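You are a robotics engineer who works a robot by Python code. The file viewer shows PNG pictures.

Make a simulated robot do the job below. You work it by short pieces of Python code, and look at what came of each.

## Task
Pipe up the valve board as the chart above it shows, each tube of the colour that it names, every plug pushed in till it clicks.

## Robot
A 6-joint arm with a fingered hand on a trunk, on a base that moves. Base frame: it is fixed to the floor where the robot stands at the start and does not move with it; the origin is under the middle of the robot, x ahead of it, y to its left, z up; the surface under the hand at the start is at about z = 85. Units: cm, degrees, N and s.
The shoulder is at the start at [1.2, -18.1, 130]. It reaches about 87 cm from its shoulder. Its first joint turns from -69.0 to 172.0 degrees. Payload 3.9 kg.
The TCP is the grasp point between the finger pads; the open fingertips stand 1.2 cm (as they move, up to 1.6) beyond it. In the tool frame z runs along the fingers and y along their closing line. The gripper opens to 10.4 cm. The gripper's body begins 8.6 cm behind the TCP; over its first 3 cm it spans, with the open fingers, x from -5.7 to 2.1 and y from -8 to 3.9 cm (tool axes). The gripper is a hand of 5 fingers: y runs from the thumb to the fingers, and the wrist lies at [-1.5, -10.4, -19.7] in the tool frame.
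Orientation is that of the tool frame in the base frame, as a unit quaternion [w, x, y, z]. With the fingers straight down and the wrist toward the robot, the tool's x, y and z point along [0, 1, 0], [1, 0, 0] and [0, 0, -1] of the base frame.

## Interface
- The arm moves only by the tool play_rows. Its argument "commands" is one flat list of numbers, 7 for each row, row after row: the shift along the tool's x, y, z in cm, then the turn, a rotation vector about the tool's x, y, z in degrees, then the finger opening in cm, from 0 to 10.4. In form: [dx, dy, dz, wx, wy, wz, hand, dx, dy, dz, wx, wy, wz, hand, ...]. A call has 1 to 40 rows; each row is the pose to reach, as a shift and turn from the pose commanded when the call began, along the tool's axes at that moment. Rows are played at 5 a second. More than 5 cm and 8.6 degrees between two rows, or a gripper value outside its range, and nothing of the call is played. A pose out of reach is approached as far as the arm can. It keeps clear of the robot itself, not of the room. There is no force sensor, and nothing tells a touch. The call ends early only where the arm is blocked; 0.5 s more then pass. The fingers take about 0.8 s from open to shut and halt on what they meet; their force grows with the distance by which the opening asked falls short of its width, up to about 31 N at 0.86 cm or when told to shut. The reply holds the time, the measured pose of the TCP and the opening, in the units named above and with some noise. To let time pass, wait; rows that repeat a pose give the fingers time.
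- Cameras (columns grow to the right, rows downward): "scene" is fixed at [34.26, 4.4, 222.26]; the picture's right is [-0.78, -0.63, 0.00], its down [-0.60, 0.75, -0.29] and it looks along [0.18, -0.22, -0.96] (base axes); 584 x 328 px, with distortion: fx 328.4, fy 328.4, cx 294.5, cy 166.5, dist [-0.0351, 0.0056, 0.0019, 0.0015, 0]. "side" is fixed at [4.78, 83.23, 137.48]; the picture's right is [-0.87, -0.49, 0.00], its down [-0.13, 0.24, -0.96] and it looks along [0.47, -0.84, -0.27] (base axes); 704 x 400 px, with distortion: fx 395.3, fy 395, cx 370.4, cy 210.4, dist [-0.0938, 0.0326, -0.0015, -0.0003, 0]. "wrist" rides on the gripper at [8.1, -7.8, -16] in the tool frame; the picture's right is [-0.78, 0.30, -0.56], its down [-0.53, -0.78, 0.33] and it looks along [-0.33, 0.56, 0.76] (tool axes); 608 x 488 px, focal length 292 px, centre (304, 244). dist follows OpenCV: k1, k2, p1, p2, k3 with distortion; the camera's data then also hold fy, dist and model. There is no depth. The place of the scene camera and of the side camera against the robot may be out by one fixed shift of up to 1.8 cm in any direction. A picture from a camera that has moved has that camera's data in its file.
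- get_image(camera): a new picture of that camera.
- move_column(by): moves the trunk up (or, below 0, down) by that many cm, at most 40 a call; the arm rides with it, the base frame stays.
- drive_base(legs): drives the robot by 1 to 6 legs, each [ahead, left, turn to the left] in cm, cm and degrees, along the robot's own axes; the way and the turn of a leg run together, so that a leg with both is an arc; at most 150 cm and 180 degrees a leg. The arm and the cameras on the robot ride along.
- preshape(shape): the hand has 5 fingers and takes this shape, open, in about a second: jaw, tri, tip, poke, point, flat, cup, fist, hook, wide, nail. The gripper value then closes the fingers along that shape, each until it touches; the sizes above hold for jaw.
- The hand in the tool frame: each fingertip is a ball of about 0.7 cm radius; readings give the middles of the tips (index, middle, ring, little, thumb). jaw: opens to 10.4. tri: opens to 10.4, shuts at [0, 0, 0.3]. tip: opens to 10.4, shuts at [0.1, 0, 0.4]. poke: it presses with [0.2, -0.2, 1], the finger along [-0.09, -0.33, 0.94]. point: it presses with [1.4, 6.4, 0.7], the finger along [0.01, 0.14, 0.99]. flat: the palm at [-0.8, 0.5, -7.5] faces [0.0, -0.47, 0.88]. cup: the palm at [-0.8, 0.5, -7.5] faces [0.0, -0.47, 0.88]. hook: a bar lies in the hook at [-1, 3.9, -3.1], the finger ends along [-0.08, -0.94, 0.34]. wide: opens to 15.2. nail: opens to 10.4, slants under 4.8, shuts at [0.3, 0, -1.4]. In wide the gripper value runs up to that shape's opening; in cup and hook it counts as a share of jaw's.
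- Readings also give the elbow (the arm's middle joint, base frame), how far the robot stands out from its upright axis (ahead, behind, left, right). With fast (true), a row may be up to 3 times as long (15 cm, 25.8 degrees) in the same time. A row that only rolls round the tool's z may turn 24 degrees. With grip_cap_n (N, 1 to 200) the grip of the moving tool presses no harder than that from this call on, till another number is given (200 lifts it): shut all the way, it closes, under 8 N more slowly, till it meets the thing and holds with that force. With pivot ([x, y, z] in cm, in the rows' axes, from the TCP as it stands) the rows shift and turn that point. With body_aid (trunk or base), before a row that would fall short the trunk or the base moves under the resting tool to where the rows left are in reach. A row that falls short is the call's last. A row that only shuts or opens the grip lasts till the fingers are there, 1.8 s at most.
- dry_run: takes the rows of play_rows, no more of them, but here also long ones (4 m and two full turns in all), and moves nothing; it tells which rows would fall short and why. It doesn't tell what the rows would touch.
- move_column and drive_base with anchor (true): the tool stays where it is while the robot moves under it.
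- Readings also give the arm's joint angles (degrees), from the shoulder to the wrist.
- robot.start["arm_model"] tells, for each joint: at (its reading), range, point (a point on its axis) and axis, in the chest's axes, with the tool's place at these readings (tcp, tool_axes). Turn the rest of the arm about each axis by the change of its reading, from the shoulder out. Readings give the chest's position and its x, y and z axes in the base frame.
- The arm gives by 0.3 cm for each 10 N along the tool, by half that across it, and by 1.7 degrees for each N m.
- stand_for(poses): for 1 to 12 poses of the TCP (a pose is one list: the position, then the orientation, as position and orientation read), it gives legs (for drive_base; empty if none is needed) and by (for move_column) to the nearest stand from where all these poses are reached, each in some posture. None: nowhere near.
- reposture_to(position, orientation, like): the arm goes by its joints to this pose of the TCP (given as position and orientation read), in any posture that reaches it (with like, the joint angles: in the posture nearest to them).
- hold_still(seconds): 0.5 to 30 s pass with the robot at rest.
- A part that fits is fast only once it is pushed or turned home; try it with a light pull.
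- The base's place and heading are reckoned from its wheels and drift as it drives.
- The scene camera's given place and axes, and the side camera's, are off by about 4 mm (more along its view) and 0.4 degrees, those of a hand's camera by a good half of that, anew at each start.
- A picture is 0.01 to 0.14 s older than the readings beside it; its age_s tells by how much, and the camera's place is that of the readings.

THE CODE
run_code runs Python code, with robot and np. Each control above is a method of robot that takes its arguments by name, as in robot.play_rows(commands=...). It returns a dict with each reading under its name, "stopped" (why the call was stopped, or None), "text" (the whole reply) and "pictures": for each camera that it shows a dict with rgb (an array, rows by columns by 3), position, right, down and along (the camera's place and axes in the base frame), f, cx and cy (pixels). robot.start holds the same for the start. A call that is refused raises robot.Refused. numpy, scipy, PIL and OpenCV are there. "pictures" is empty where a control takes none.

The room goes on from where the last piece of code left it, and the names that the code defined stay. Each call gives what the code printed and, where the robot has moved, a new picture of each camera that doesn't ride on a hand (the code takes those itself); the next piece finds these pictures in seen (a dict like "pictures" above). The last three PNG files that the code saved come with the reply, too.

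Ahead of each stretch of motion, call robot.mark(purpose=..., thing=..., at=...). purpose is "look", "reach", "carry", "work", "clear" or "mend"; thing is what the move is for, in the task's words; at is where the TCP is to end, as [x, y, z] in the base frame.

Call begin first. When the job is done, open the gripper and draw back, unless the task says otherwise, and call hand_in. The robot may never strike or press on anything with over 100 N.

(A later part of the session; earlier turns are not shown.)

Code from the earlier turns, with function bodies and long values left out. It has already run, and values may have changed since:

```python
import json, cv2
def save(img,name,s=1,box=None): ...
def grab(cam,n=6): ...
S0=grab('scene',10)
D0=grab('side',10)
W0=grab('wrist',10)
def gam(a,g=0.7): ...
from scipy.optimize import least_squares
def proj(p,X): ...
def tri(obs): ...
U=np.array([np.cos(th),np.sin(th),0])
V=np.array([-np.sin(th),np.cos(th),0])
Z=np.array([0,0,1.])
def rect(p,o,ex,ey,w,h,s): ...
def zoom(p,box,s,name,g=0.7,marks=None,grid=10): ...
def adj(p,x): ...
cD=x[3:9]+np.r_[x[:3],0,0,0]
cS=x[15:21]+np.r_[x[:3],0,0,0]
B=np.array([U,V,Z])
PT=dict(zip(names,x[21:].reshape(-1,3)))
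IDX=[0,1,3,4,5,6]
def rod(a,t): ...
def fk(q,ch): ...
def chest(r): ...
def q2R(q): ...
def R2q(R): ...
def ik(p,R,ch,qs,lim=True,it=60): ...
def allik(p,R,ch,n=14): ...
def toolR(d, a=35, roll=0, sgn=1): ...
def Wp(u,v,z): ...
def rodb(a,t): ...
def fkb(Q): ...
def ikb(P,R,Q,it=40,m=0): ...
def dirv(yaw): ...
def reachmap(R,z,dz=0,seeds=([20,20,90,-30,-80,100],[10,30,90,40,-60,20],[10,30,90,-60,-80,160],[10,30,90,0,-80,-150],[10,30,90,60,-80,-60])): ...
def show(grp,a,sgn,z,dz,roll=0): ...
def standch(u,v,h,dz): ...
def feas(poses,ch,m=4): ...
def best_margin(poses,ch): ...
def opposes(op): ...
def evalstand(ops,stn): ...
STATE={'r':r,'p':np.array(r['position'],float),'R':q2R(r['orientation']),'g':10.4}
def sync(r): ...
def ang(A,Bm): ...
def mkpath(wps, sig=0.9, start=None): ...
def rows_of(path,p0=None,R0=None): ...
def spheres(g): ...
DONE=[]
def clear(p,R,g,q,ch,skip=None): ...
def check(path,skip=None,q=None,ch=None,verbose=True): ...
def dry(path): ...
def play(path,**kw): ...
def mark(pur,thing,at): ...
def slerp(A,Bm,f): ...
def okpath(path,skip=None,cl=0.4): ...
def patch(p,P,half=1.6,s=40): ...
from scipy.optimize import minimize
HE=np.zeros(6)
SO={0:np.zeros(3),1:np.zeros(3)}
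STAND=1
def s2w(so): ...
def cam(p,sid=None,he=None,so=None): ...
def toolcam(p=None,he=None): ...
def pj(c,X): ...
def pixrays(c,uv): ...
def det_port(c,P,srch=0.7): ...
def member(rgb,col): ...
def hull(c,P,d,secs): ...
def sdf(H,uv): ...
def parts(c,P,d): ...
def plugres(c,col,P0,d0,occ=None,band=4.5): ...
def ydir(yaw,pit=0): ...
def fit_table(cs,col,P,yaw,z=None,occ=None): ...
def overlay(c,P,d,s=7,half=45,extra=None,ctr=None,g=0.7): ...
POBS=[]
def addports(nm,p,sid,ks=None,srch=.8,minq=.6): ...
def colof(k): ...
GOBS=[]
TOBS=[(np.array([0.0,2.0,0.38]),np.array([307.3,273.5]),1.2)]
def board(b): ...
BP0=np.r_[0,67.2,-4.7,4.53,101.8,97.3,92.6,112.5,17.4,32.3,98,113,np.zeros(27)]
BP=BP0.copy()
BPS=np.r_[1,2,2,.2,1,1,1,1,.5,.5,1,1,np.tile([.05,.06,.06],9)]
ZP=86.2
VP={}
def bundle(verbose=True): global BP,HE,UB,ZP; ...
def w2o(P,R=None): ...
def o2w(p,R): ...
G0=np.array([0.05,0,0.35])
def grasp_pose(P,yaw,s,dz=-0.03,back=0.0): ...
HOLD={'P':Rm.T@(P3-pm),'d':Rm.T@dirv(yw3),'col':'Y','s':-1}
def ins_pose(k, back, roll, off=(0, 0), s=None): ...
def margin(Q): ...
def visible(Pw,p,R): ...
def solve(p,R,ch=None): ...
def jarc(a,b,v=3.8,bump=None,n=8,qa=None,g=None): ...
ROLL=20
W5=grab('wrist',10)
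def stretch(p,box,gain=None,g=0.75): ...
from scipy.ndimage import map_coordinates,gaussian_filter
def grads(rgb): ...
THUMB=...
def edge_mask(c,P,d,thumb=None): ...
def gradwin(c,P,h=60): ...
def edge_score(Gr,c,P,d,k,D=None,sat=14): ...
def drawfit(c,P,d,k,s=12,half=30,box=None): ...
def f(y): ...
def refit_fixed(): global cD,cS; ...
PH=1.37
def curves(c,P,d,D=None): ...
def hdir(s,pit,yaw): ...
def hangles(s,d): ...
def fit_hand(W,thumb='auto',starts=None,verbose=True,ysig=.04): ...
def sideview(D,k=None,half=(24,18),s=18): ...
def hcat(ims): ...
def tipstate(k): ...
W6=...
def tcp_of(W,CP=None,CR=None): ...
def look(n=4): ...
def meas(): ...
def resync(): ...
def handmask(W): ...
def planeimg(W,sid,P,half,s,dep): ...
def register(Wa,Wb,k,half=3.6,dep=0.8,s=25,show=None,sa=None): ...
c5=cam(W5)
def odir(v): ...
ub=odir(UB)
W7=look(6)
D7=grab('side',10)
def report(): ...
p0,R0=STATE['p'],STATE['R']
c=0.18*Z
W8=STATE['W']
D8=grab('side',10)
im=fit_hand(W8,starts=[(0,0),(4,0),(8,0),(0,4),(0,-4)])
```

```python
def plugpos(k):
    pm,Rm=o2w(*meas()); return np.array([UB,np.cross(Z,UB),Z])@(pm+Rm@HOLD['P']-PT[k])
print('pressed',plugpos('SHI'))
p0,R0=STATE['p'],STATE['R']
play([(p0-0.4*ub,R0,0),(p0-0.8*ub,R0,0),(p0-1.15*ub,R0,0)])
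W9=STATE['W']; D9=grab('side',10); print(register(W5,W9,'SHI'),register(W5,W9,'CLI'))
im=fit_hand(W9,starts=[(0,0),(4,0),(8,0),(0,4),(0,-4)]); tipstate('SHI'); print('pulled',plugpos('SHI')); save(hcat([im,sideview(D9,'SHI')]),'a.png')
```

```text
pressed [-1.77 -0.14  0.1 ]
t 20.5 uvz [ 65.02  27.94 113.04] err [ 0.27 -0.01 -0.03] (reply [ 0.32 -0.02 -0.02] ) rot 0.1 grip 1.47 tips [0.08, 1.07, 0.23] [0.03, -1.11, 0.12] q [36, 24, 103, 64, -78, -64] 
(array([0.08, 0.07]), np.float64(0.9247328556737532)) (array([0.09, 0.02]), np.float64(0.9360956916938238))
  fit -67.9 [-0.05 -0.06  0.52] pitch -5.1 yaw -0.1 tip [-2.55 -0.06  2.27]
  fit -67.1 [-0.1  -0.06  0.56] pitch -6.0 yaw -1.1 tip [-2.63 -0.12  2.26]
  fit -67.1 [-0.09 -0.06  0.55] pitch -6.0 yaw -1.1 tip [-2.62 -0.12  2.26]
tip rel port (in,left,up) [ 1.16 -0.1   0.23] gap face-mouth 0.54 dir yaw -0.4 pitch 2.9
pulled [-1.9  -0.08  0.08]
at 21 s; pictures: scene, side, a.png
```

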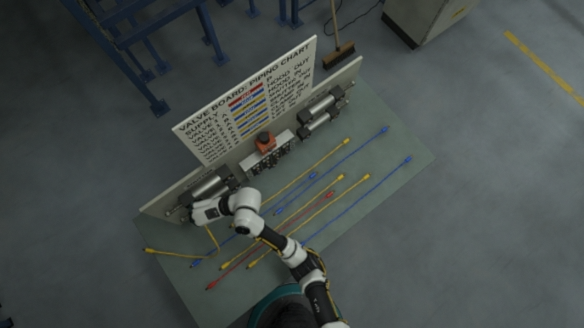

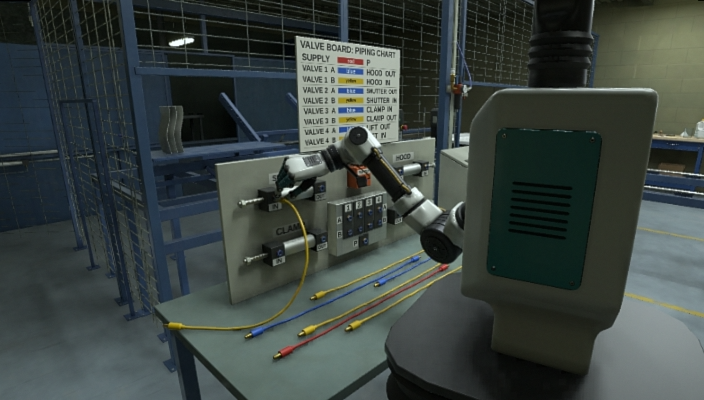

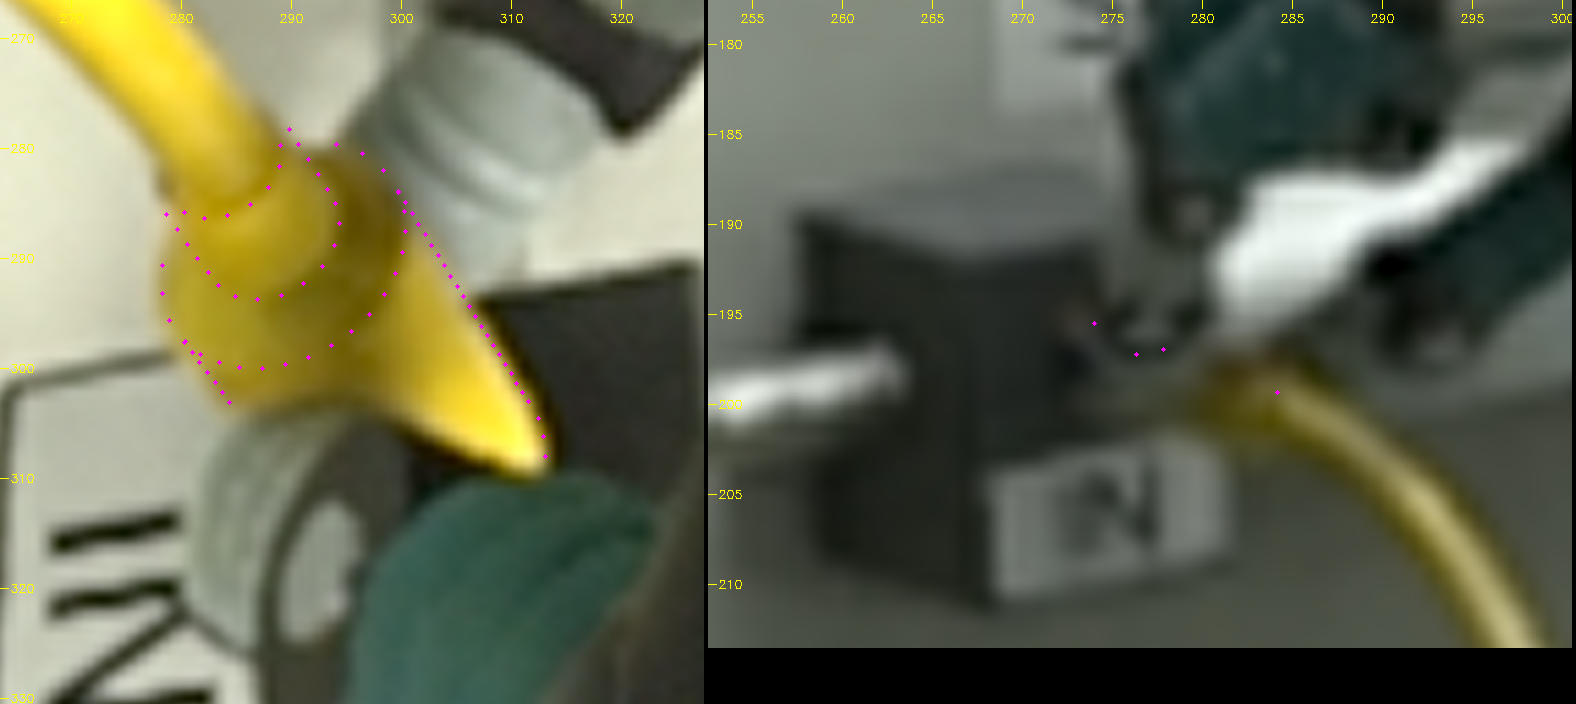

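```python
p0,R0=STATE['p'],STATE['R']
play([(p0-0.25*ub,R0,0),(p0-0.5*ub,R0,0)])
W10=STATE['W']; D10=grab('side',10); print(register(W5,W10,'SHI'),register(W5,W10,'CLI'))
im=fit_hand(W10,starts=[(0,0),(4,0),(0,4),(0,-4)]); tipstate('SHI'); print('pulled',plugpos('SHI')); save(hcat([im,sideview(D10,'SHI')]),'a.png')
```

```text
t 21.4 uvz [ 64.3   27.96 113.03] err [ 0.06  0.02 -0.04] (reply [ 0.01  0.19 -0.24] ) rot 0.2 grip 1.46 tips [0.08, 1.07, 0.23] [0.03, -1.11, 0.12] q [35, 24, 105, 64, -77, -63] 
(array([0.04, 0.17]), np.float64(0.9152635519477937)) (array([0.03, 0.2 ]), np.float64(0.9565266063800918))
  fit -68.4 [-0.05 -0.06  0.57] pitch -7.0 yaw -0.3 tip [-2.6  -0.08  2.23]
  fit -67.7 [-0.11 -0.06  0.62] pitch -8.1 yaw -1.3 tip [-2.7  -0.13  2.22]
  fit -67.7 [-0.08 -0.06  0.59] pitch -7.7 yaw -1.0 tip [-2.66 -0.12  2.22]
tip rel port (in,left,up) [ 0.47 -0.11  0.28] gap face-mouth 1.23 dir yaw -1.2 pitch 4.6
pulled [-2.59 -0.04  0.03]
at 22 s; pictures: scene, side, a.png
```

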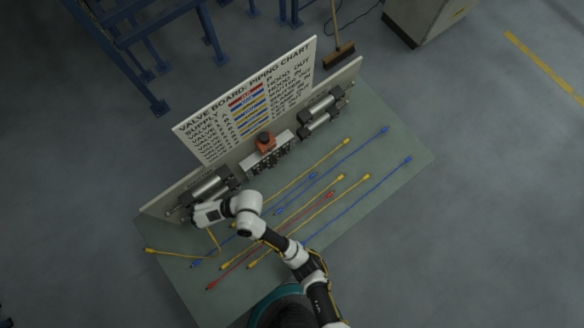

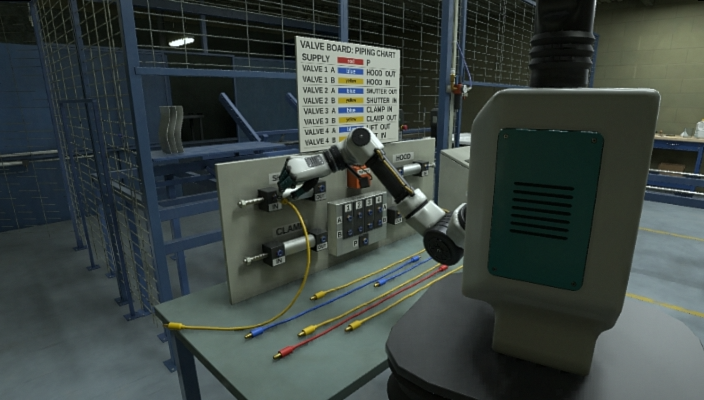

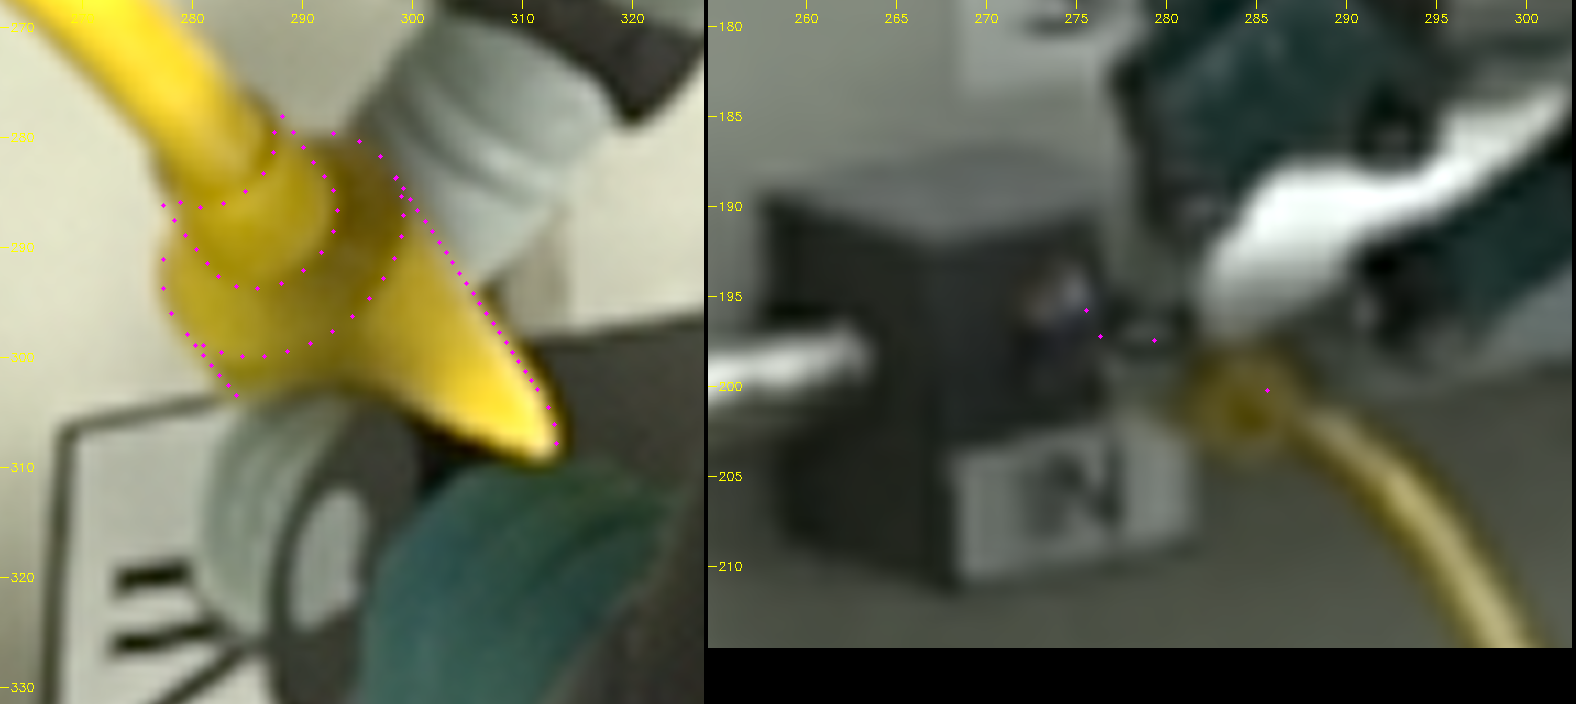

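```python
p0,R0=STATE['p'],STATE['R']; c=0.22*Z
play([(p0+c+s*ub,R0,0) for s in (0.3,0.7,1.1,1.5,1.85,2.1)])
W11=STATE['W']; D11=grab('side',10); print(register(W5,W11,'SHI'),register(W5,W11,'CLI'))
im=fit_hand(W11,starts=[(0,0),(4,0),(8,0),(4,4),(4,-4)]); tipstate('SHI'); print('pressed',plugpos('SHI')); save(hcat([im,sideview(D11,'SHI')]),'a.png'); print(STATE['r']['chest position'],STATE['r']['chest axes'])
```

```text
t 23.3 uvz [ 65.49  28.09 113.26] err [-0.85  0.14 -0.02] (reply [-0.74  0.08  0.19] ) rot 0.5 grip 1.48 tips [0.13, 0.93, 0.21] [0.52, -1.16, 0.17] q [38, 24, 100, 64, -78, -65] 
(array([ 0.23, -0.08]), np.float64(0.9476251094398512)) (array([ 0.23, -0.09]), np.float64(0.9066131983235602))
  fit -63.0 [ 0.29 -0.18  0.51] pitch -7.5 yaw -7.3 tip [-2.26 -0.57  2.14]
  fit -57.8 [-0.06 -0.13  0.85] pitch -0.8 yaw -0.1 tip [-2.42 -0.13  2.78]
  fit -57.1 [-0.09 -0.14  0.86] pitch -1.5 yaw -0.8 tip [-2.48 -0.19  2.76]
tip rel port (in,left,up) [ 1.34 -0.38  0.2 ] gap face-mouth 0.35 dir yaw -7.5 pitch 2.4
pressed [-1.71  0.02  0.07]
[5.59, 34.21, 129.96] [[1.0, -0.0045, -0.0063], [0.0045, 1.0, 0.002], [0.0063, -0.002, 1.0]]
at 23 s; pictures: scene, side, a.png
```

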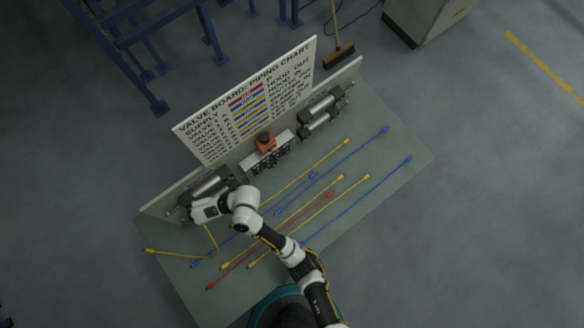

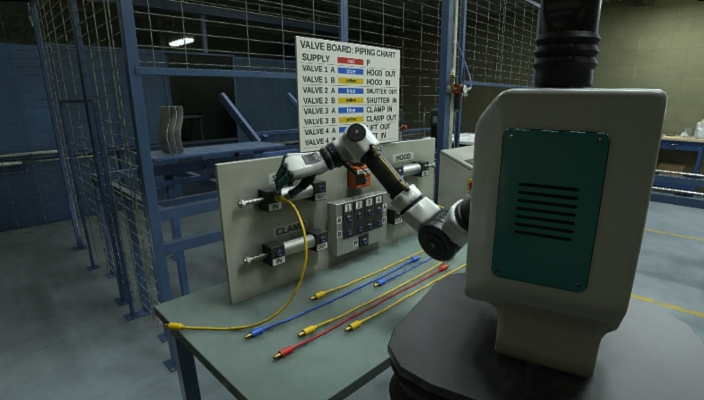

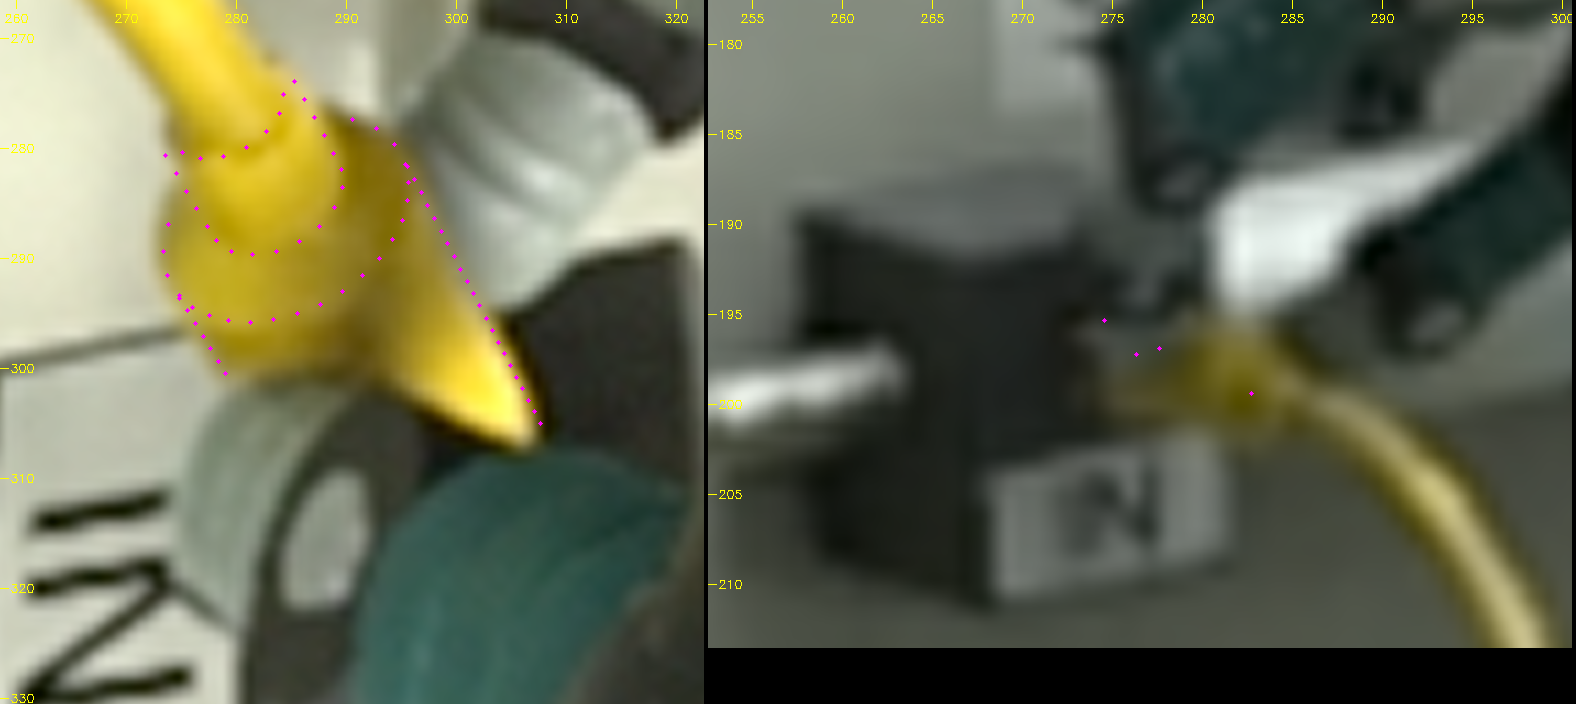

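```python
p0,R0=STATE['p'],STATE['R']
play([(p0+s*ub,R0,0) for s in (0.3,0.6)])
W12=STATE['W']; D12=grab('side',10); print(register(W5,W12,'SHI')); print(STATE['r']['chest position'])
def boardcrop(W,k,ref=None,half=3.2,s=70):
    sh=register(ref,W,k)[0] if ref is not None else (0,0)
    im=rect(cam(W),PT[k]+0.8*UB+(half+sh[0]+1.5)*V+(half+sh[1]-.5)*Z,-V,-Z,2*half,2*half,s); im=gam(np.clip(im*1.4,0,255)).astype(np.uint8).copy()
    for i in range(0,im.shape[0],s): im[i,:,:]=im[i,:,:]//2+np.array([100,0,100],np.uint8); im[:,i,:]=im[:,i,:]//2+np.array([100,0,100],np.uint8)
    return im
save(np.vstack([hcat([boardcrop(w,'SHI',W5) for w in (W8,W9,W10)]),hcat([boardcrop(w,'SHI',W5) for w in (W11,W12,W7)])]),'a.png')
```

```text
t 24.2 uvz [ 66.52  27.79 113.97] err [-0.42 -0.16  0.68] (reply [-0.33 -0.11  0.64] ) rot 0.6 grip 1.38 tips [0.25, 0.45, -0.05] [0.19, -0.41, -0.05] q [40, 23, 98, 64, -78, -66] 
(array([ 0.25, -0.01]), np.float64(0.9627846270758513))
[5.65, 33.94, 129.92]
at 25 s; pictures: scene, side, a.png
```

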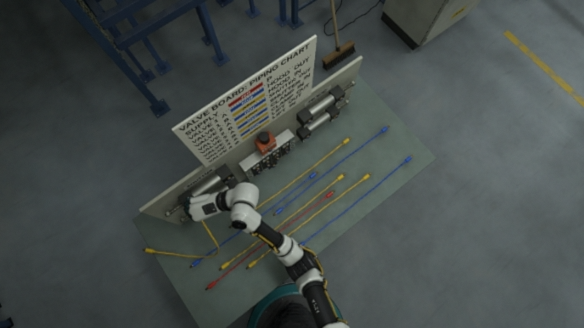

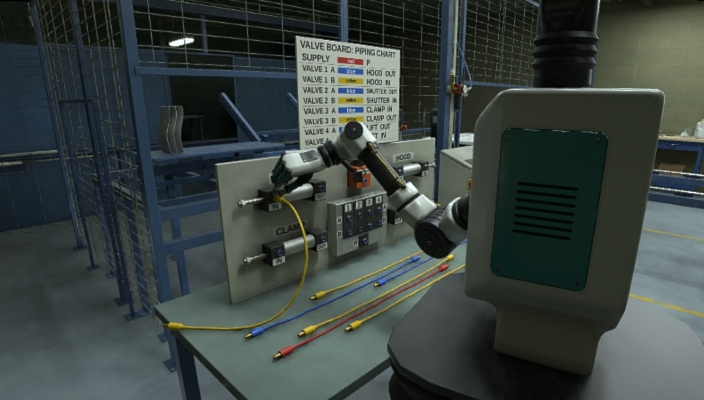

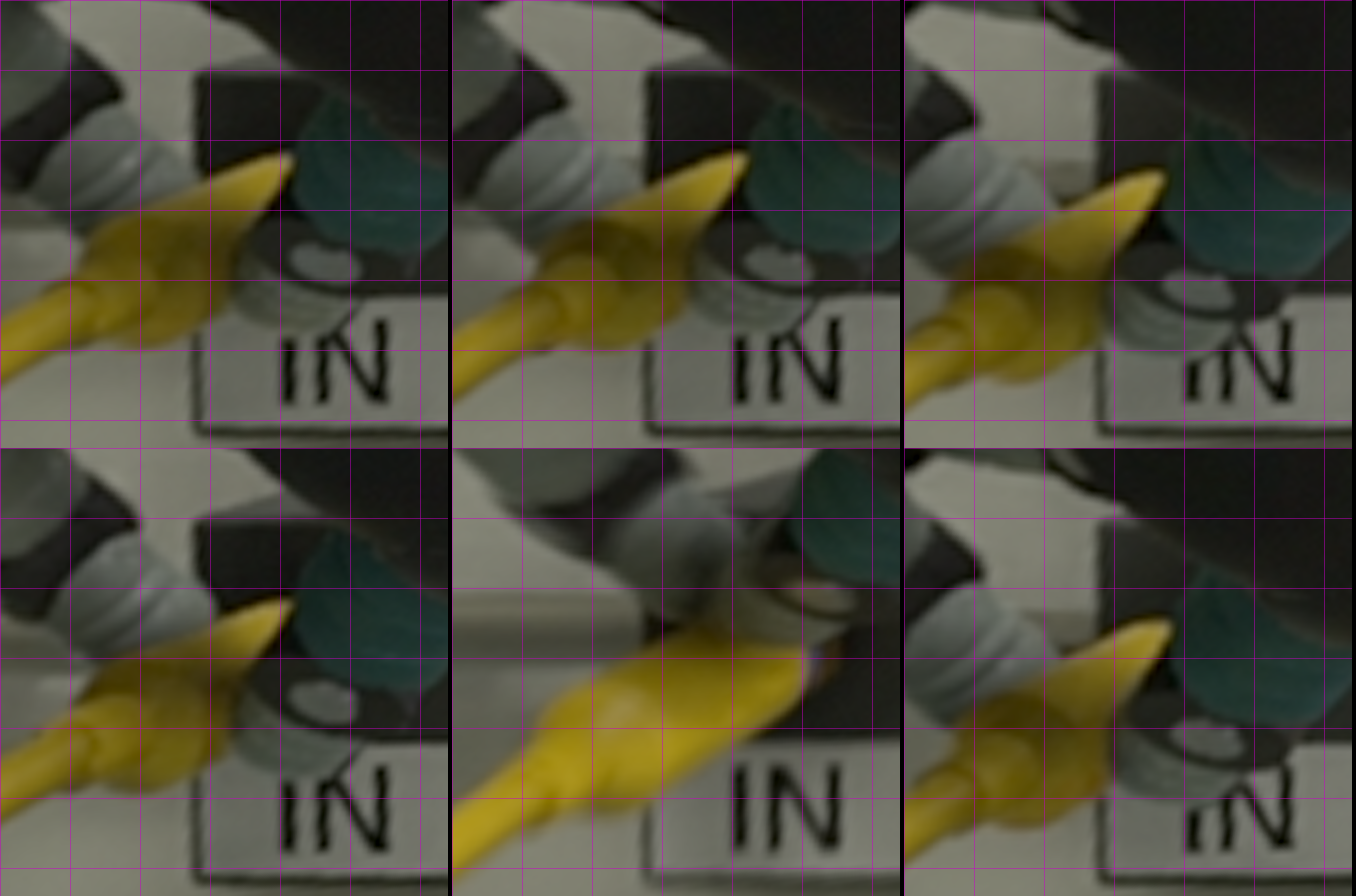

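```python
W12=look(6)
p0,R0=STATE['p'],STATE['R']
mark('clear','plug in SHUTTER IN',p0-4*ub+4*Z)
play([(p0-0.6*ub+0.9*Z,R0,0.6),(p0-1.4*ub+2.0*Z,R0,1.8),(p0-2.4*ub+3.2*Z,R0,2.8),(p0-3*ub+4*Z,R0,2.8)])
W13=look(8); D13=grab('side',10); S13=grab('scene',8)
Pk=PT['SHI']-PH*UB; c=cam(W13)
save(hcat([overlay(cam(W12),Pk,UB,9,40),overlay(c,Pk,UB,9,40)]),'a.png')
Da=adj(D13,cD); zoom(Da,(258,182,302,212),22,'b.png',marks=proj(Da,[PT['SHI'],PT['SHI']-2.74*UB]),grid=5);
```

```text
t 26.5 uvz [ 63.76  28.   117.15] err [-0.18  0.05 -0.14] (reply [-0.21  0.05 -0.25] ) rot 0.2 grip 2.75 tips [0.15, 2.1, 0.43] [-0.06, -2.06, 0.33] q [39, 25, 107, 64, -81, -58]
at 27 s; pictures: scene, side, a.png, b.png
```

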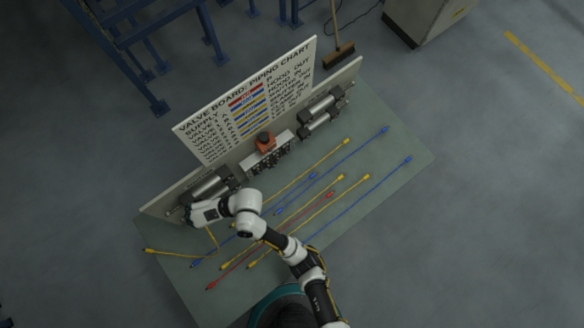

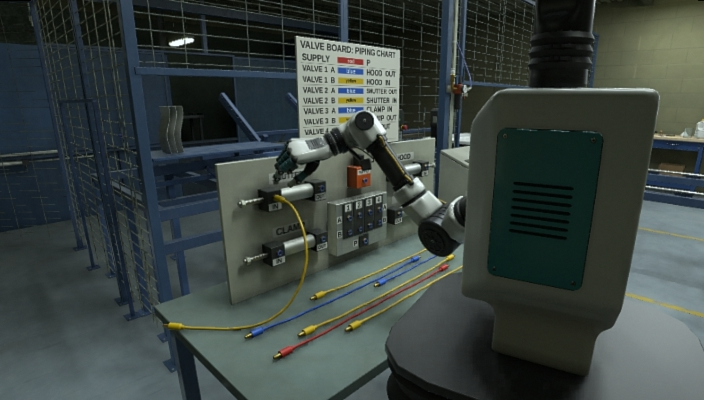

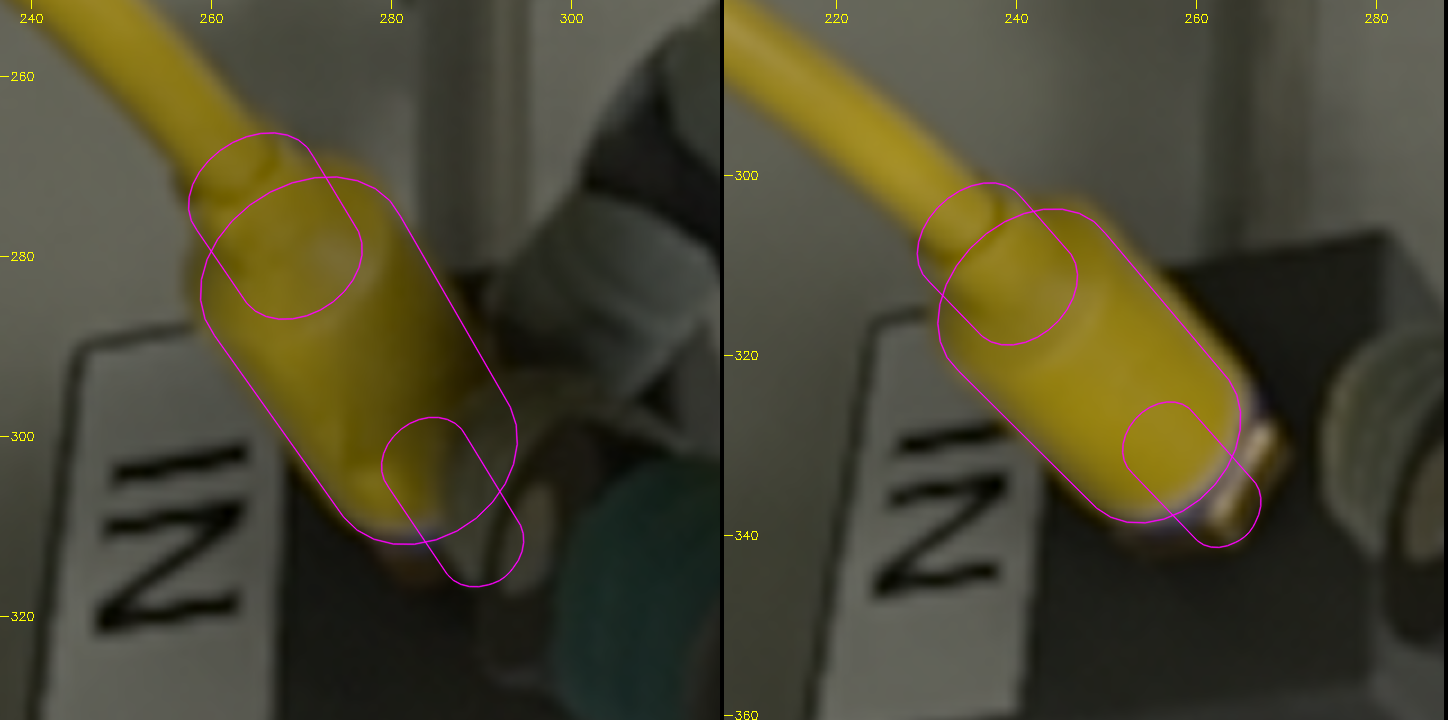

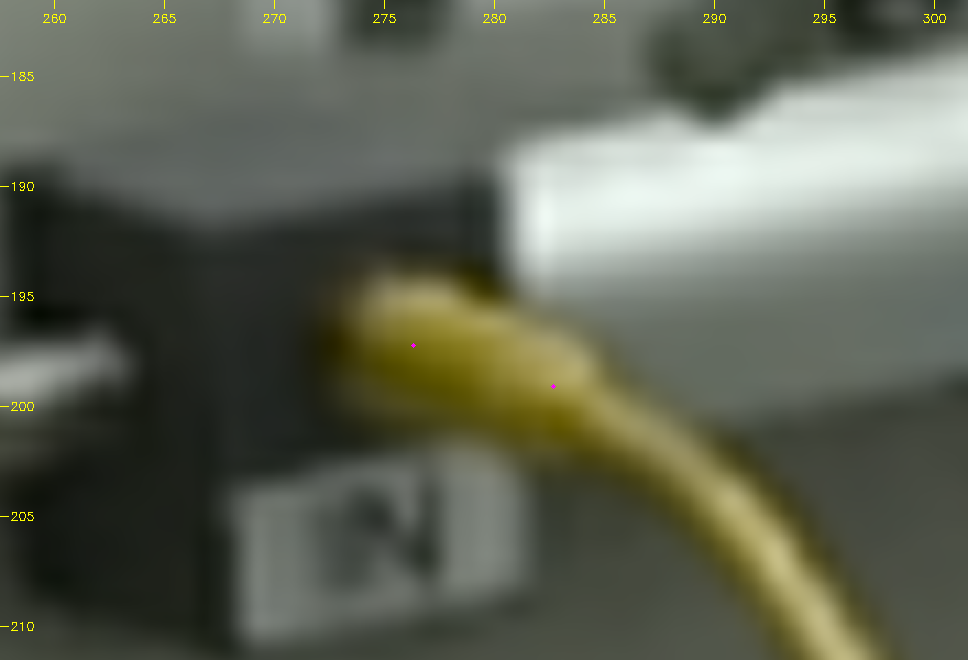

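```python
def seat(W,k,ref,sh0=(0,0),col='Y',thumb=None,half=3.6):
    sh=register(ref,W,k,half=half)[0]+sh0 if ref is not None else np.array(sh0); c=cam(W); P0=PT[k]+sh[0]*V+sh[1]*Z; Gr=gradwin(c,P0-PH*UB); out=[]
    for g in np.arange(-.4,1.01,.05):
        P=P0-(PH+g)*UB; kk=edge_mask(c,P0-(PH+.2)*UB,UB,thumb)&(curves(c,P,UB)[2]<7)
        out.append((max(edge_score(Gr,c,P+a*V+b*Z,UB,kk) for a in (-.04,0,.04) for b in (-.04,0,.04))/kk.sum(),g))
    b=max(out); return round(b[1],2),round(b[0],3),drawfit(c,P0-(PH+b[1])*UB,UB,kk,8,30)
ims=[]
for nm,W,tb in (('W8',W8,THUMB+np.float32([-3,0])),('W9',W9,THUMB),('W11',W11,THUMB+np.float32([-6,-1])),('W12',W12,THUMB+np.float32([3,-10])),('W13',W13,None)):
    g,s,im=seat(W,'SHI',W5,(-.09,-.04),thumb=tb); print(nm,g,s); ims.append(im)
save(hcat([ims[0],ims[2],ims[4]]),'a.png')
```

```text
W8 0.5 0.732
W9 0.55 0.733
W11 0.1 0.585
W12 0.15 0.724
W13 -0.4 0.918
at 27 s; pictures: a.png
```

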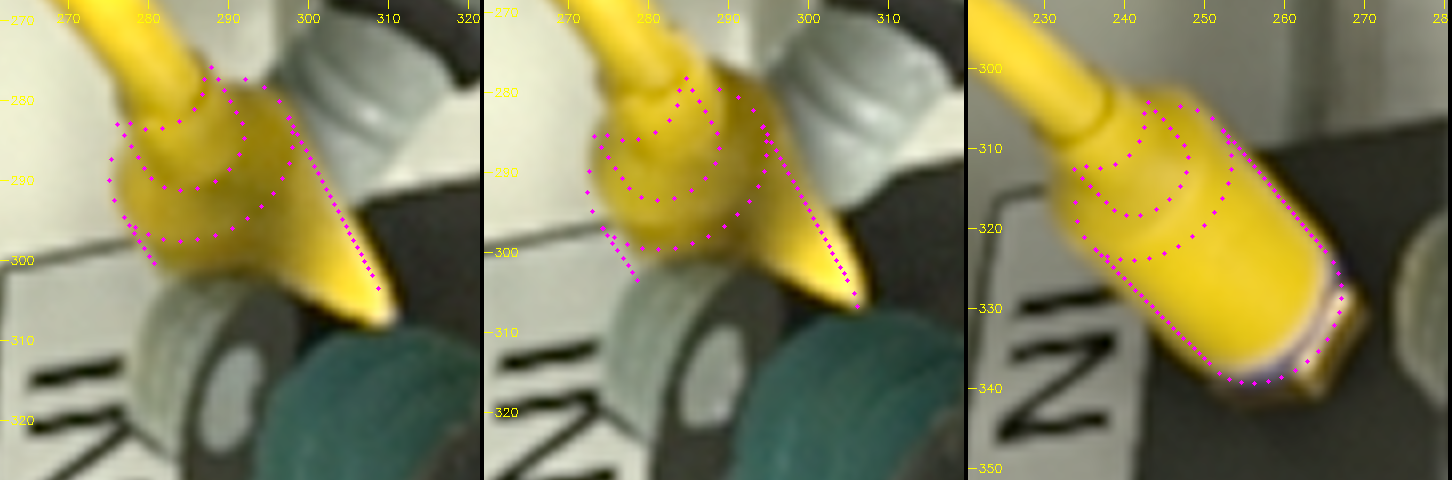

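```python
print(STATE['r']['chest position'],STATE['r']['chest axes'])
DONE.append('SHI'); REF={'SHI':W5}
def tri2(us,ud): return tri([(adj(S0,cS),us),(adj(D0,cD),ud)])
mark('reach','left plug of the second yellow tube',PT['Y2L'])
resync(); pg,Rg=grasp_pose(PT['Y2L'],90,1); hov=pg+5.5*Z-1.0*U-1*V
p0,R0=STATE['p'],STATE['R']; a=(p0-3*U-7*V+1*Z,slerp(R0,Rg,.1),2.8); b=(hov+4*Z-2*U-3*V,Rg,2.8)
path=mkpath([a+(3,)]+jarc(a,b,3.8,bump=-3*U-4*V)+[(hov,Rg,2.8,2.5)],sig=1.0)
print(np.array([B@p for p,R,g in path[::3]])); print(visible(PT['Y2L'],hov,Rg))
okpath(path)
```

```text
[5.96, 33.94, 129.98] [[0.9999, -0.0044, -0.0103], [0.0044, 1.0, 0.0029], [0.0103, -0.0029, 0.9999]]
[[ 63.71  27.88 117.17]
 [ 61.63  23.11 117.59]
 [ 58.89  18.32 113.61]
 [ 56.87  15.96 107.84]
 [ 56.02  15.68 102.24]
 [ 56.35  17.25  96.78]
 [ 58.11  20.21  92.07]]
([286, 311], -9)
rows 21 ikerr 0.01 margin 26 maxdq 7 clear (2.4, 'ttip', 'SHI', 0) q [11, 25, 100, 40, -64, 28]
at 27 s; pictures: scene, side
```

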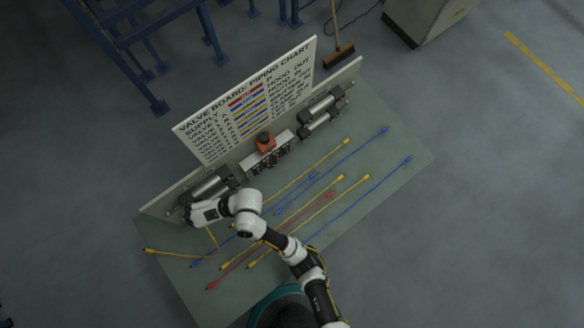

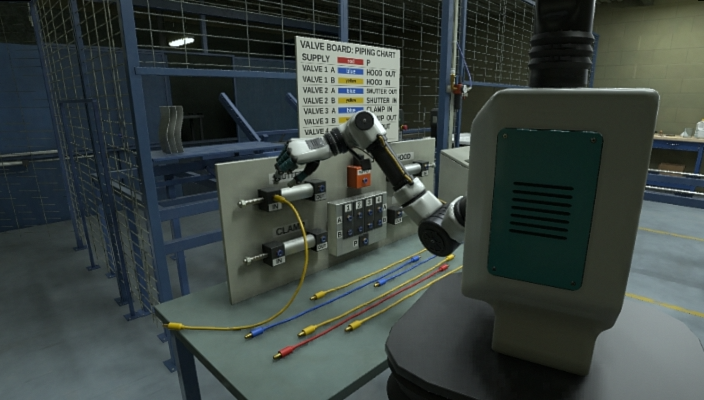

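```python
hov=pg+3.5*Z-3.8*V; print(visible(PT['Y2L'],hov,Rg))
b=(hov+5*Z-2*U-1.5*V,Rg,2.8)
path=mkpath([a+(3,)]+jarc(a,b,3.8,bump=-3*U-4*V)+[(hov,Rg,2.8,2.5)],sig=1.0)
if okpath(path):
    play(path); W14=STATE['W']; c=cam(W14); P,yw,off,e=fit_table([c],'Y',PT['Y2L'],90,ZP); print(B@P,yw,off,e,B@PT['Y2L']); addports('W14',W14,1)
    save(hcat([gam(W14['rgb']).astype(np.uint8),overlay(c,P,dirv(yw),5,48)]),'a.png',1.4)
```

```text
([248, 302], 29)
rows 21 ikerr 0.01 margin 26 maxdq 7 clear (2.4, 'ttip', 'SHI', 0) q [12, 28, 94, 45, -60, 24]
t 31.1 uvz [59.49 17.89 89.71] err [0.1  0.07 0.19] (reply [ 0.26 -0.01  0.27] ) rot 0.2 grip 2.78 tips [0.15, 2.1, 0.43] [-0.06, -2.06, 0.33] q [12, 28, 94, 44, -61, 25] 
[59.2  21.86 85.78] 90.32401752144939 1.0122896254412814 0.16357035677719492 [59.38 21.76 85.78]
W14 CLO(0.00,-0.00 q0.90 n446) CLI(0.21,-0.09 q0.94 n323)
at 31 s; pictures: scene, side, a.png
```

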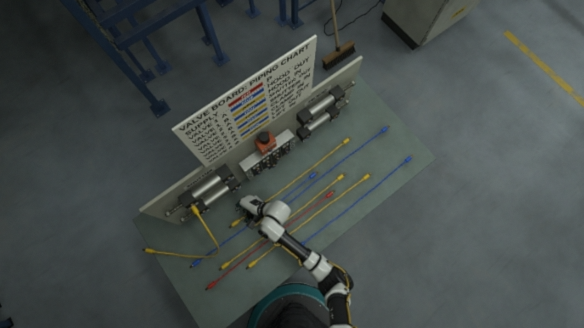

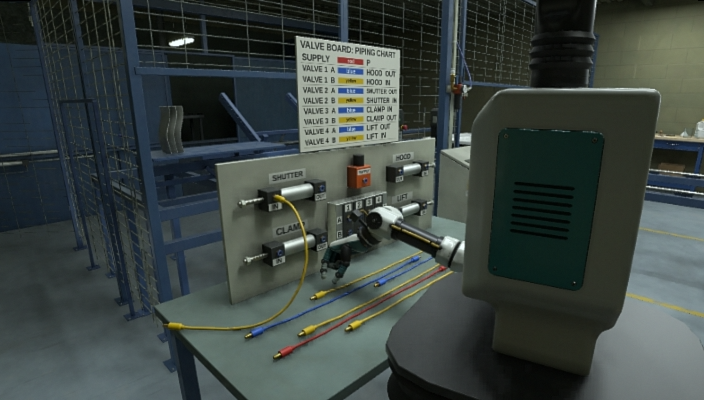

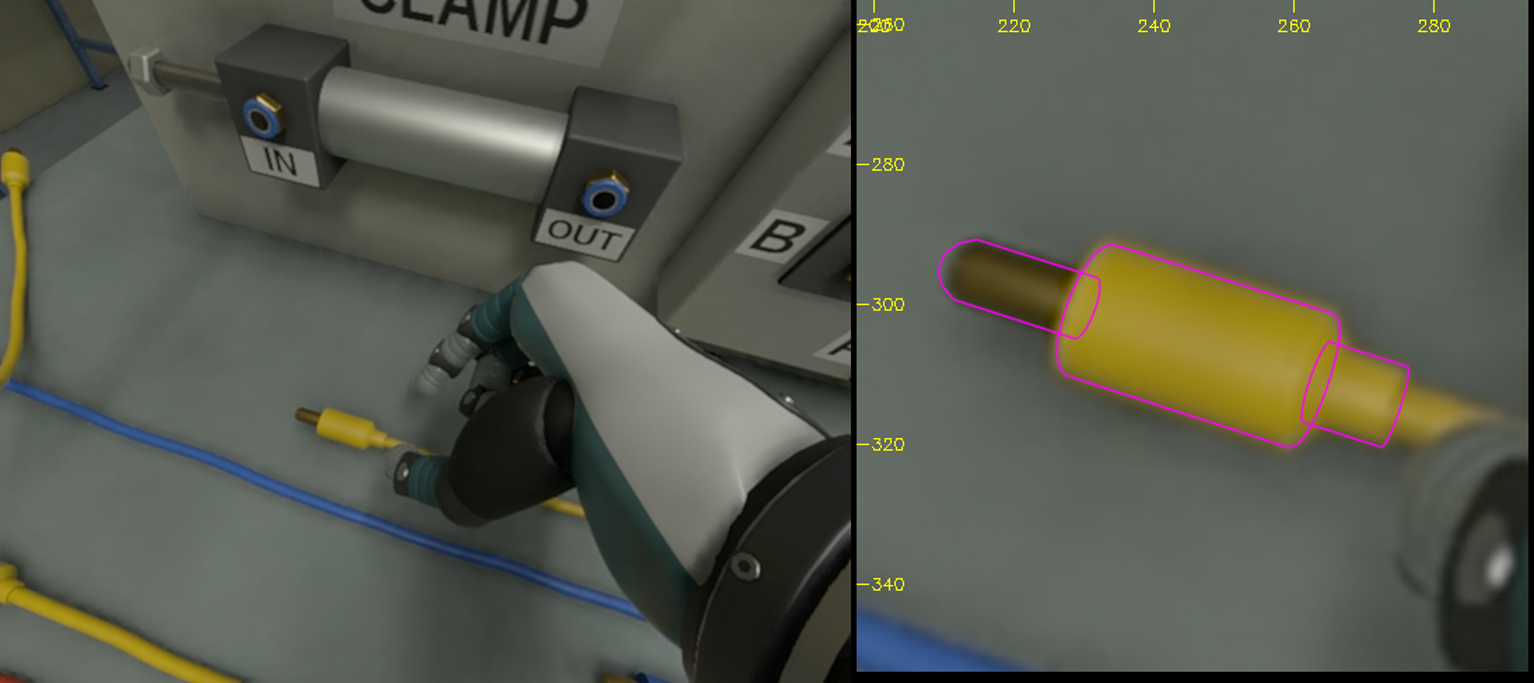

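```python
import inspect
_src_fix=True
_ls=least_squares
def least_squares(f,x0,**kw):
    x0=np.array(x0,float)
    if np.linalg.norm(x0)<1e-3 and len(x0)==2: x0=x0+np.array([.03,.02])
    return _ls(f,x0,**kw)
POBS[:]=[o for o in POBS if not (o[0]=='W14' or (o[0]=='W0' and o[3]=='SUP'))]; addports('W14',W14,1); addports('W0',W0,0,['SUP'])
GOBS.append(('W14',W14,1,'Y2L',pj(cam(W14),P)[0]))
VSIG=np.array([.09,.09,.09,.1,.1,.1])
def bundle(verbose=True):
    global HE,BP,ZP,UB
    vn=list(dict.fromkeys([o[0] for o in POBS+GOBS])); vinfo={o[0]:(o[1],o[2]) for o in POBS+GOBS}; gk=list(dict.fromkeys(o[3] for o in GOBS)); sids=[s for s in SO if s!=0]
    n1=6+len(BP); n2=n1+3*len(sids); n3=n2+1+2*len(gk)
    x0=np.r_[HE,BP,np.concatenate([SO[s] for s in sids]),ZP,np.concatenate([PT[k][:2] for k in gk]),np.concatenate([VP.get(v,np.zeros(6)) for v in vn])]
    po={v:[o for o in POBS if o[0]==v] for v in vn}; go={v:[o for o in GOBS if o[0]==v] for v in vn}
    def unpack(x):
        so={0:np.zeros(3)}; so.update({s:x[n1+3*i:n1+3*i+3] for i,s in enumerate(sids)}); G={k:np.r_[x[n2+1+2*i:n2+3+2*i],x[n2]] for i,k in enumerate(gk)}
        return x[:6],board(x[6:n1])[0],so,G
    def vres(v,he,d,so,G,e):
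        c=cam(vinfo[v][0],he=he+e,so=so[vinfo[v][1]]); r=[e/VSIG]
        if po[v]: r.append(((pj(c,np.array([d[o[3]] for o in po[v]]))-np.array([o[4] for o in po[v]]))/np.array([.2 if o[5]>150 else .35 for o in po[v]])[:,None]).ravel())
        if go[v]: r.append(((pj(c,np.array([G[o[3]] for o in go[v]]))-np.array([o[4] for o in go[v]]))/.3).ravel())
        return np.concatenate(r)
    def F(x):
        he,d,so,G=unpack(x); r=[he[:3]/.2,he[3:]/.25,(x[6:n1]-BP0)/BPS,x[n1:n2]/np.tile([1.5,1.5,1],len(sids))]
        tc=toolcam(he=he); r+=[(pj(tc,a)[0]-b)/s for a,b,s in TOBS]
        return np.concatenate(r+[vres(v,he,d,so,G,x[n3+6*i:n3+6*i+6]) for i,v in enumerate(vn)])
    f0=F(x0); he,d,so,G=unpack(x0); ls=[len(vres(v,he,d,so,G,np.zeros(6))) for v in vn]; Sp=np.zeros((len(f0),len(x0)),int); Sp[:,:n3]=1; i0=len(f0)-sum(ls)
    for i,l in enumerate(ls): Sp[i0:i0+l,n3+6*i:n3+6*i+6]=1; i0+=l
    from scipy.optimize._numdiff import approx_derivative
    from scipy.sparse import csr_matrix
    grp=np.r_[np.arange(n3),n3+np.tile(np.arange(6),len(vn))]; Sp=csr_matrix(Sp); x=x0.copy()
    for it in range(4):
        f=F(x); J=approx_derivative(F,x,method='2-point',abs_step=1e-4,f0=f,sparsity=(Sp,grp)).toarray(); w=1/np.sqrt(1+(f/2.5)**2); H=(J*w[:,None]).T@J; x=x-np.linalg.solve(H,J.T@(w*f))
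    sd_=np.sqrt(np.diag(np.linalg.inv(H))); he,d,so,G=unpack(x); HE=he.copy(); BP=x[6:n1].copy(); ZP=x[n2]; SO.update(so); PT.update(d); PT.update(G); UB=board(BP)[1]
    for i,v in enumerate(vn): VP[v]=x[n3+6*i:n3+6*i+6]
    if verbose:
        print('rms %.2f'%np.sqrt(np.mean(F(x)**2)),'HE',HE,'sd',sd_[:6],'board',BP[:13],'SO',np.round(SO[STAND],2).tolist(),'ZP %.2f'%ZP,'lastVP',VP[vn[-1]],'viewrms',[round(float(np.sqrt(np.mean(vres(v,he,d,so,G,VP[v])**2))),1) for v in vn[-4:]])
bundle()
def do_grasp(P,yw,s,col,hyaw=None,g=2.8,dz=-0.35,back=0.3,via=None,cap=None):
    resync(); pg,Rg=grasp_pose(P,yw if hyaw is None else hyaw,s,dz,back)
    path=mkpath([(pg+1.6*Z if via is None else pg+via,Rg,g,2.2),(pg,Rg,g,1.0)],sig=0.7)
    if not okpath(path,cl=0.1): return False
    HOLD.update(P=G0+back*hdir(s,0,0)+np.array([0,0,-.1]),d=hdir(s,0,0),col=col,s=s)
    return play(path+[(pg,Rg,0)])
P,yw,off,e=fit_table([cam(W14)],'Y',P,90,ZP)
do_grasp(P,yw,1,'Y',via=1.7*Z-1.0*V)
W15=STATE['W']; im=fit_hand(W15,starts=[(0,0),(0,4),(0,-4)]); save(im,'a.png')
```

```text
W14 CLO(0.02,-0.03 q0.95 n446) CLI(0.21,-0.09 q0.94 n323)
W0 SUP(0.09,-0.12 q0.89 n90)
rms 0.34 HE [-0.14  0.03  0.22 -0.01 -0.09 -0.09] sd [0.07 0.06 0.07 0.13 0.1  0.09] board [  0.27  67.35  -4.53   4.61 101.49  96.98  92.26 112.19  17.53  32.54  97.61 112.63   0.06] SO [0.02, -0.11, 0.05] ZP 85.82 lastVP [ 0.06 -0.04  0.05 -0.01 -0.03 -0.01] viewrms [0.4, 0.5, 0.2, 0.3]
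rows 7 ikerr 0.00 margin 42 maxdq 3 clear (1.2, 'lpip', 'table', 5) q [13, 20, 89, 39, -58, 21]
t 33.2 uvz [59.44 21.4  86.19] err [ 0.2  -0.03  0.45] (reply [0.18 0.01 0.47] ) rot 0.6 grip 1.4 tips [0.03, 1.49, 0.43] [0.08, -1.63, 0.22] q [12, 20, 91, 38, -58, 21] 
  fit -79.7 [ 0.24 -0.14  0.5 ] pitch 0.1 yaw -0.5 tip [ 2.82 -0.17  2.12]
  fit -78.6 [ 0.23 -0.14  0.51] pitch 0.0 yaw -0.5 tip [ 2.82 -0.17  2.12]
  fit -78.6 [ 0.23 -0.14  0.51] pitch -0.1 yaw -0.6 tip [ 2.82 -0.17  2.12]
at 34 s; pictures: scene, side, a.png
```

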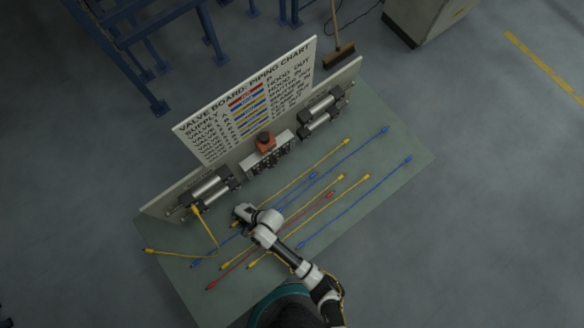

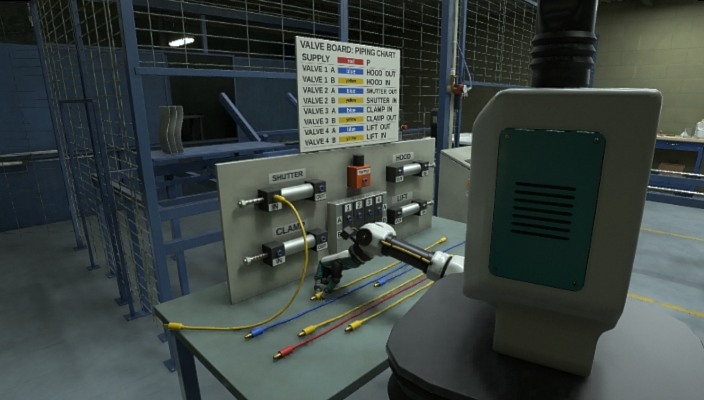

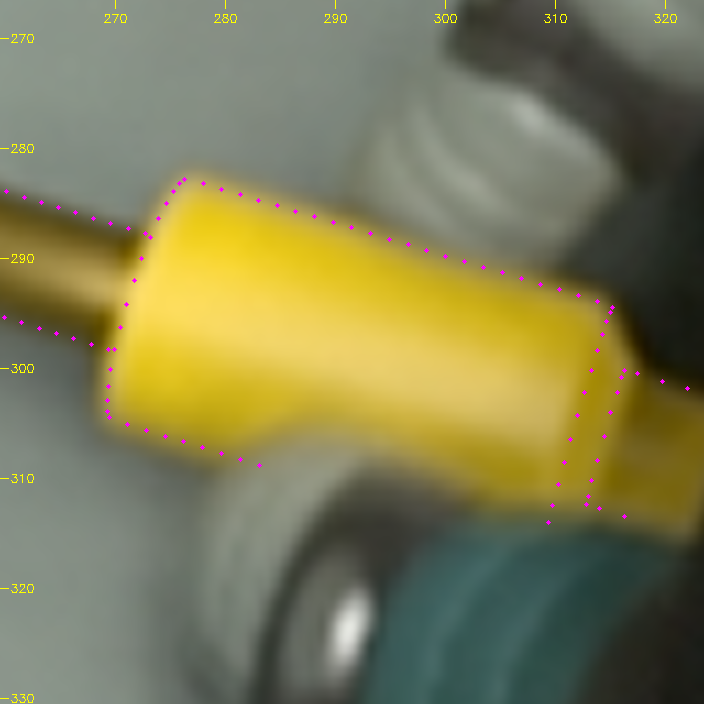

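```python
pm,Rm=o2w(*meas()); print('plug z',(pm+Rm@HOLD['P'])[2],ZP)
for roll in (20,30,40,50,60):
    s=''
    for back,off in ((0,(0,0)),(6.5,(0,0))):
        p,R=ins_pose('CLO',back,roll,off); q,m=solve(p,R); s+=' | m%d %s %s vis%s'%(m,np.round(q[IDX]).astype(int).tolist(),clear(p,R,1.5,q,chest(STATE['r']),'CLO'),visible(PT['CLO'],p,R))
    pts=fk(q,chest(STATE['r'])); print(roll,s,'wrist',B@pts[2][4],B@(pts[2][4]-7*pts[3][4]))
```

```text
plug z 85.88725417581907 85.81669413143413
20  | m21 [31, 10, 85, -15, -93, 112] (1.6, 'itip', 'cl') vis([273, 294], 4) | m14 [21, 10, 101, -15, -100, 112] (8.1, 'itip', 'cl') vis([184, 266], 94) wrist [ 47.24  17.23 116.41] [ 47.09  23.7  113.75]
30  | m20 [30, 15, 88, -1, -95, 117] (1.6, 'itip', 'cl') vis([273, 294], 4) | m13 [19, 17, 105, 0, -102, 120] (8.1, 'itip', 'cl') vis([184, 266], 94) wrist [ 47.25  13.9  116.86] [ 46.26  20.57 115.01]
40  | m20 [29, 20, 90, 13, -94, 122] (1.6, 'itip', 'cl') vis([273, 294], 4) | m16 [17, 24, 107, 17, -99, 129] (8.1, 'itip', 'cl') vis([184, 266], 94) wrist [ 47.26  10.54 116.73] [ 45.33  17.18 115.63]
50  | m24 [27, 26, 90, 28, -91, 127] (1.6, 'itip', 'cl') vis([273, 294], 4) | m22 [14, 33, 108, 33, -92, 136] (8.1, 'itip', 'cl') vis([184, 266], 94) wrist [ 47.28   7.26 116.01] [ 44.54  13.69 115.68]
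60  | m29 [25, 31, 89, 42, -86, 130] (1.6, 'itip', 'cl') vis([273, 294], 4) | m31 [10, 40, 107, 48, -82, 141] (7.9, 'cam', 'sup') vis([184, 266], 94) wrist [ 47.29   4.15 114.73] [ 44.11  10.36 115.25]
at 34 s; pictures: none, as the robot has not moved
```

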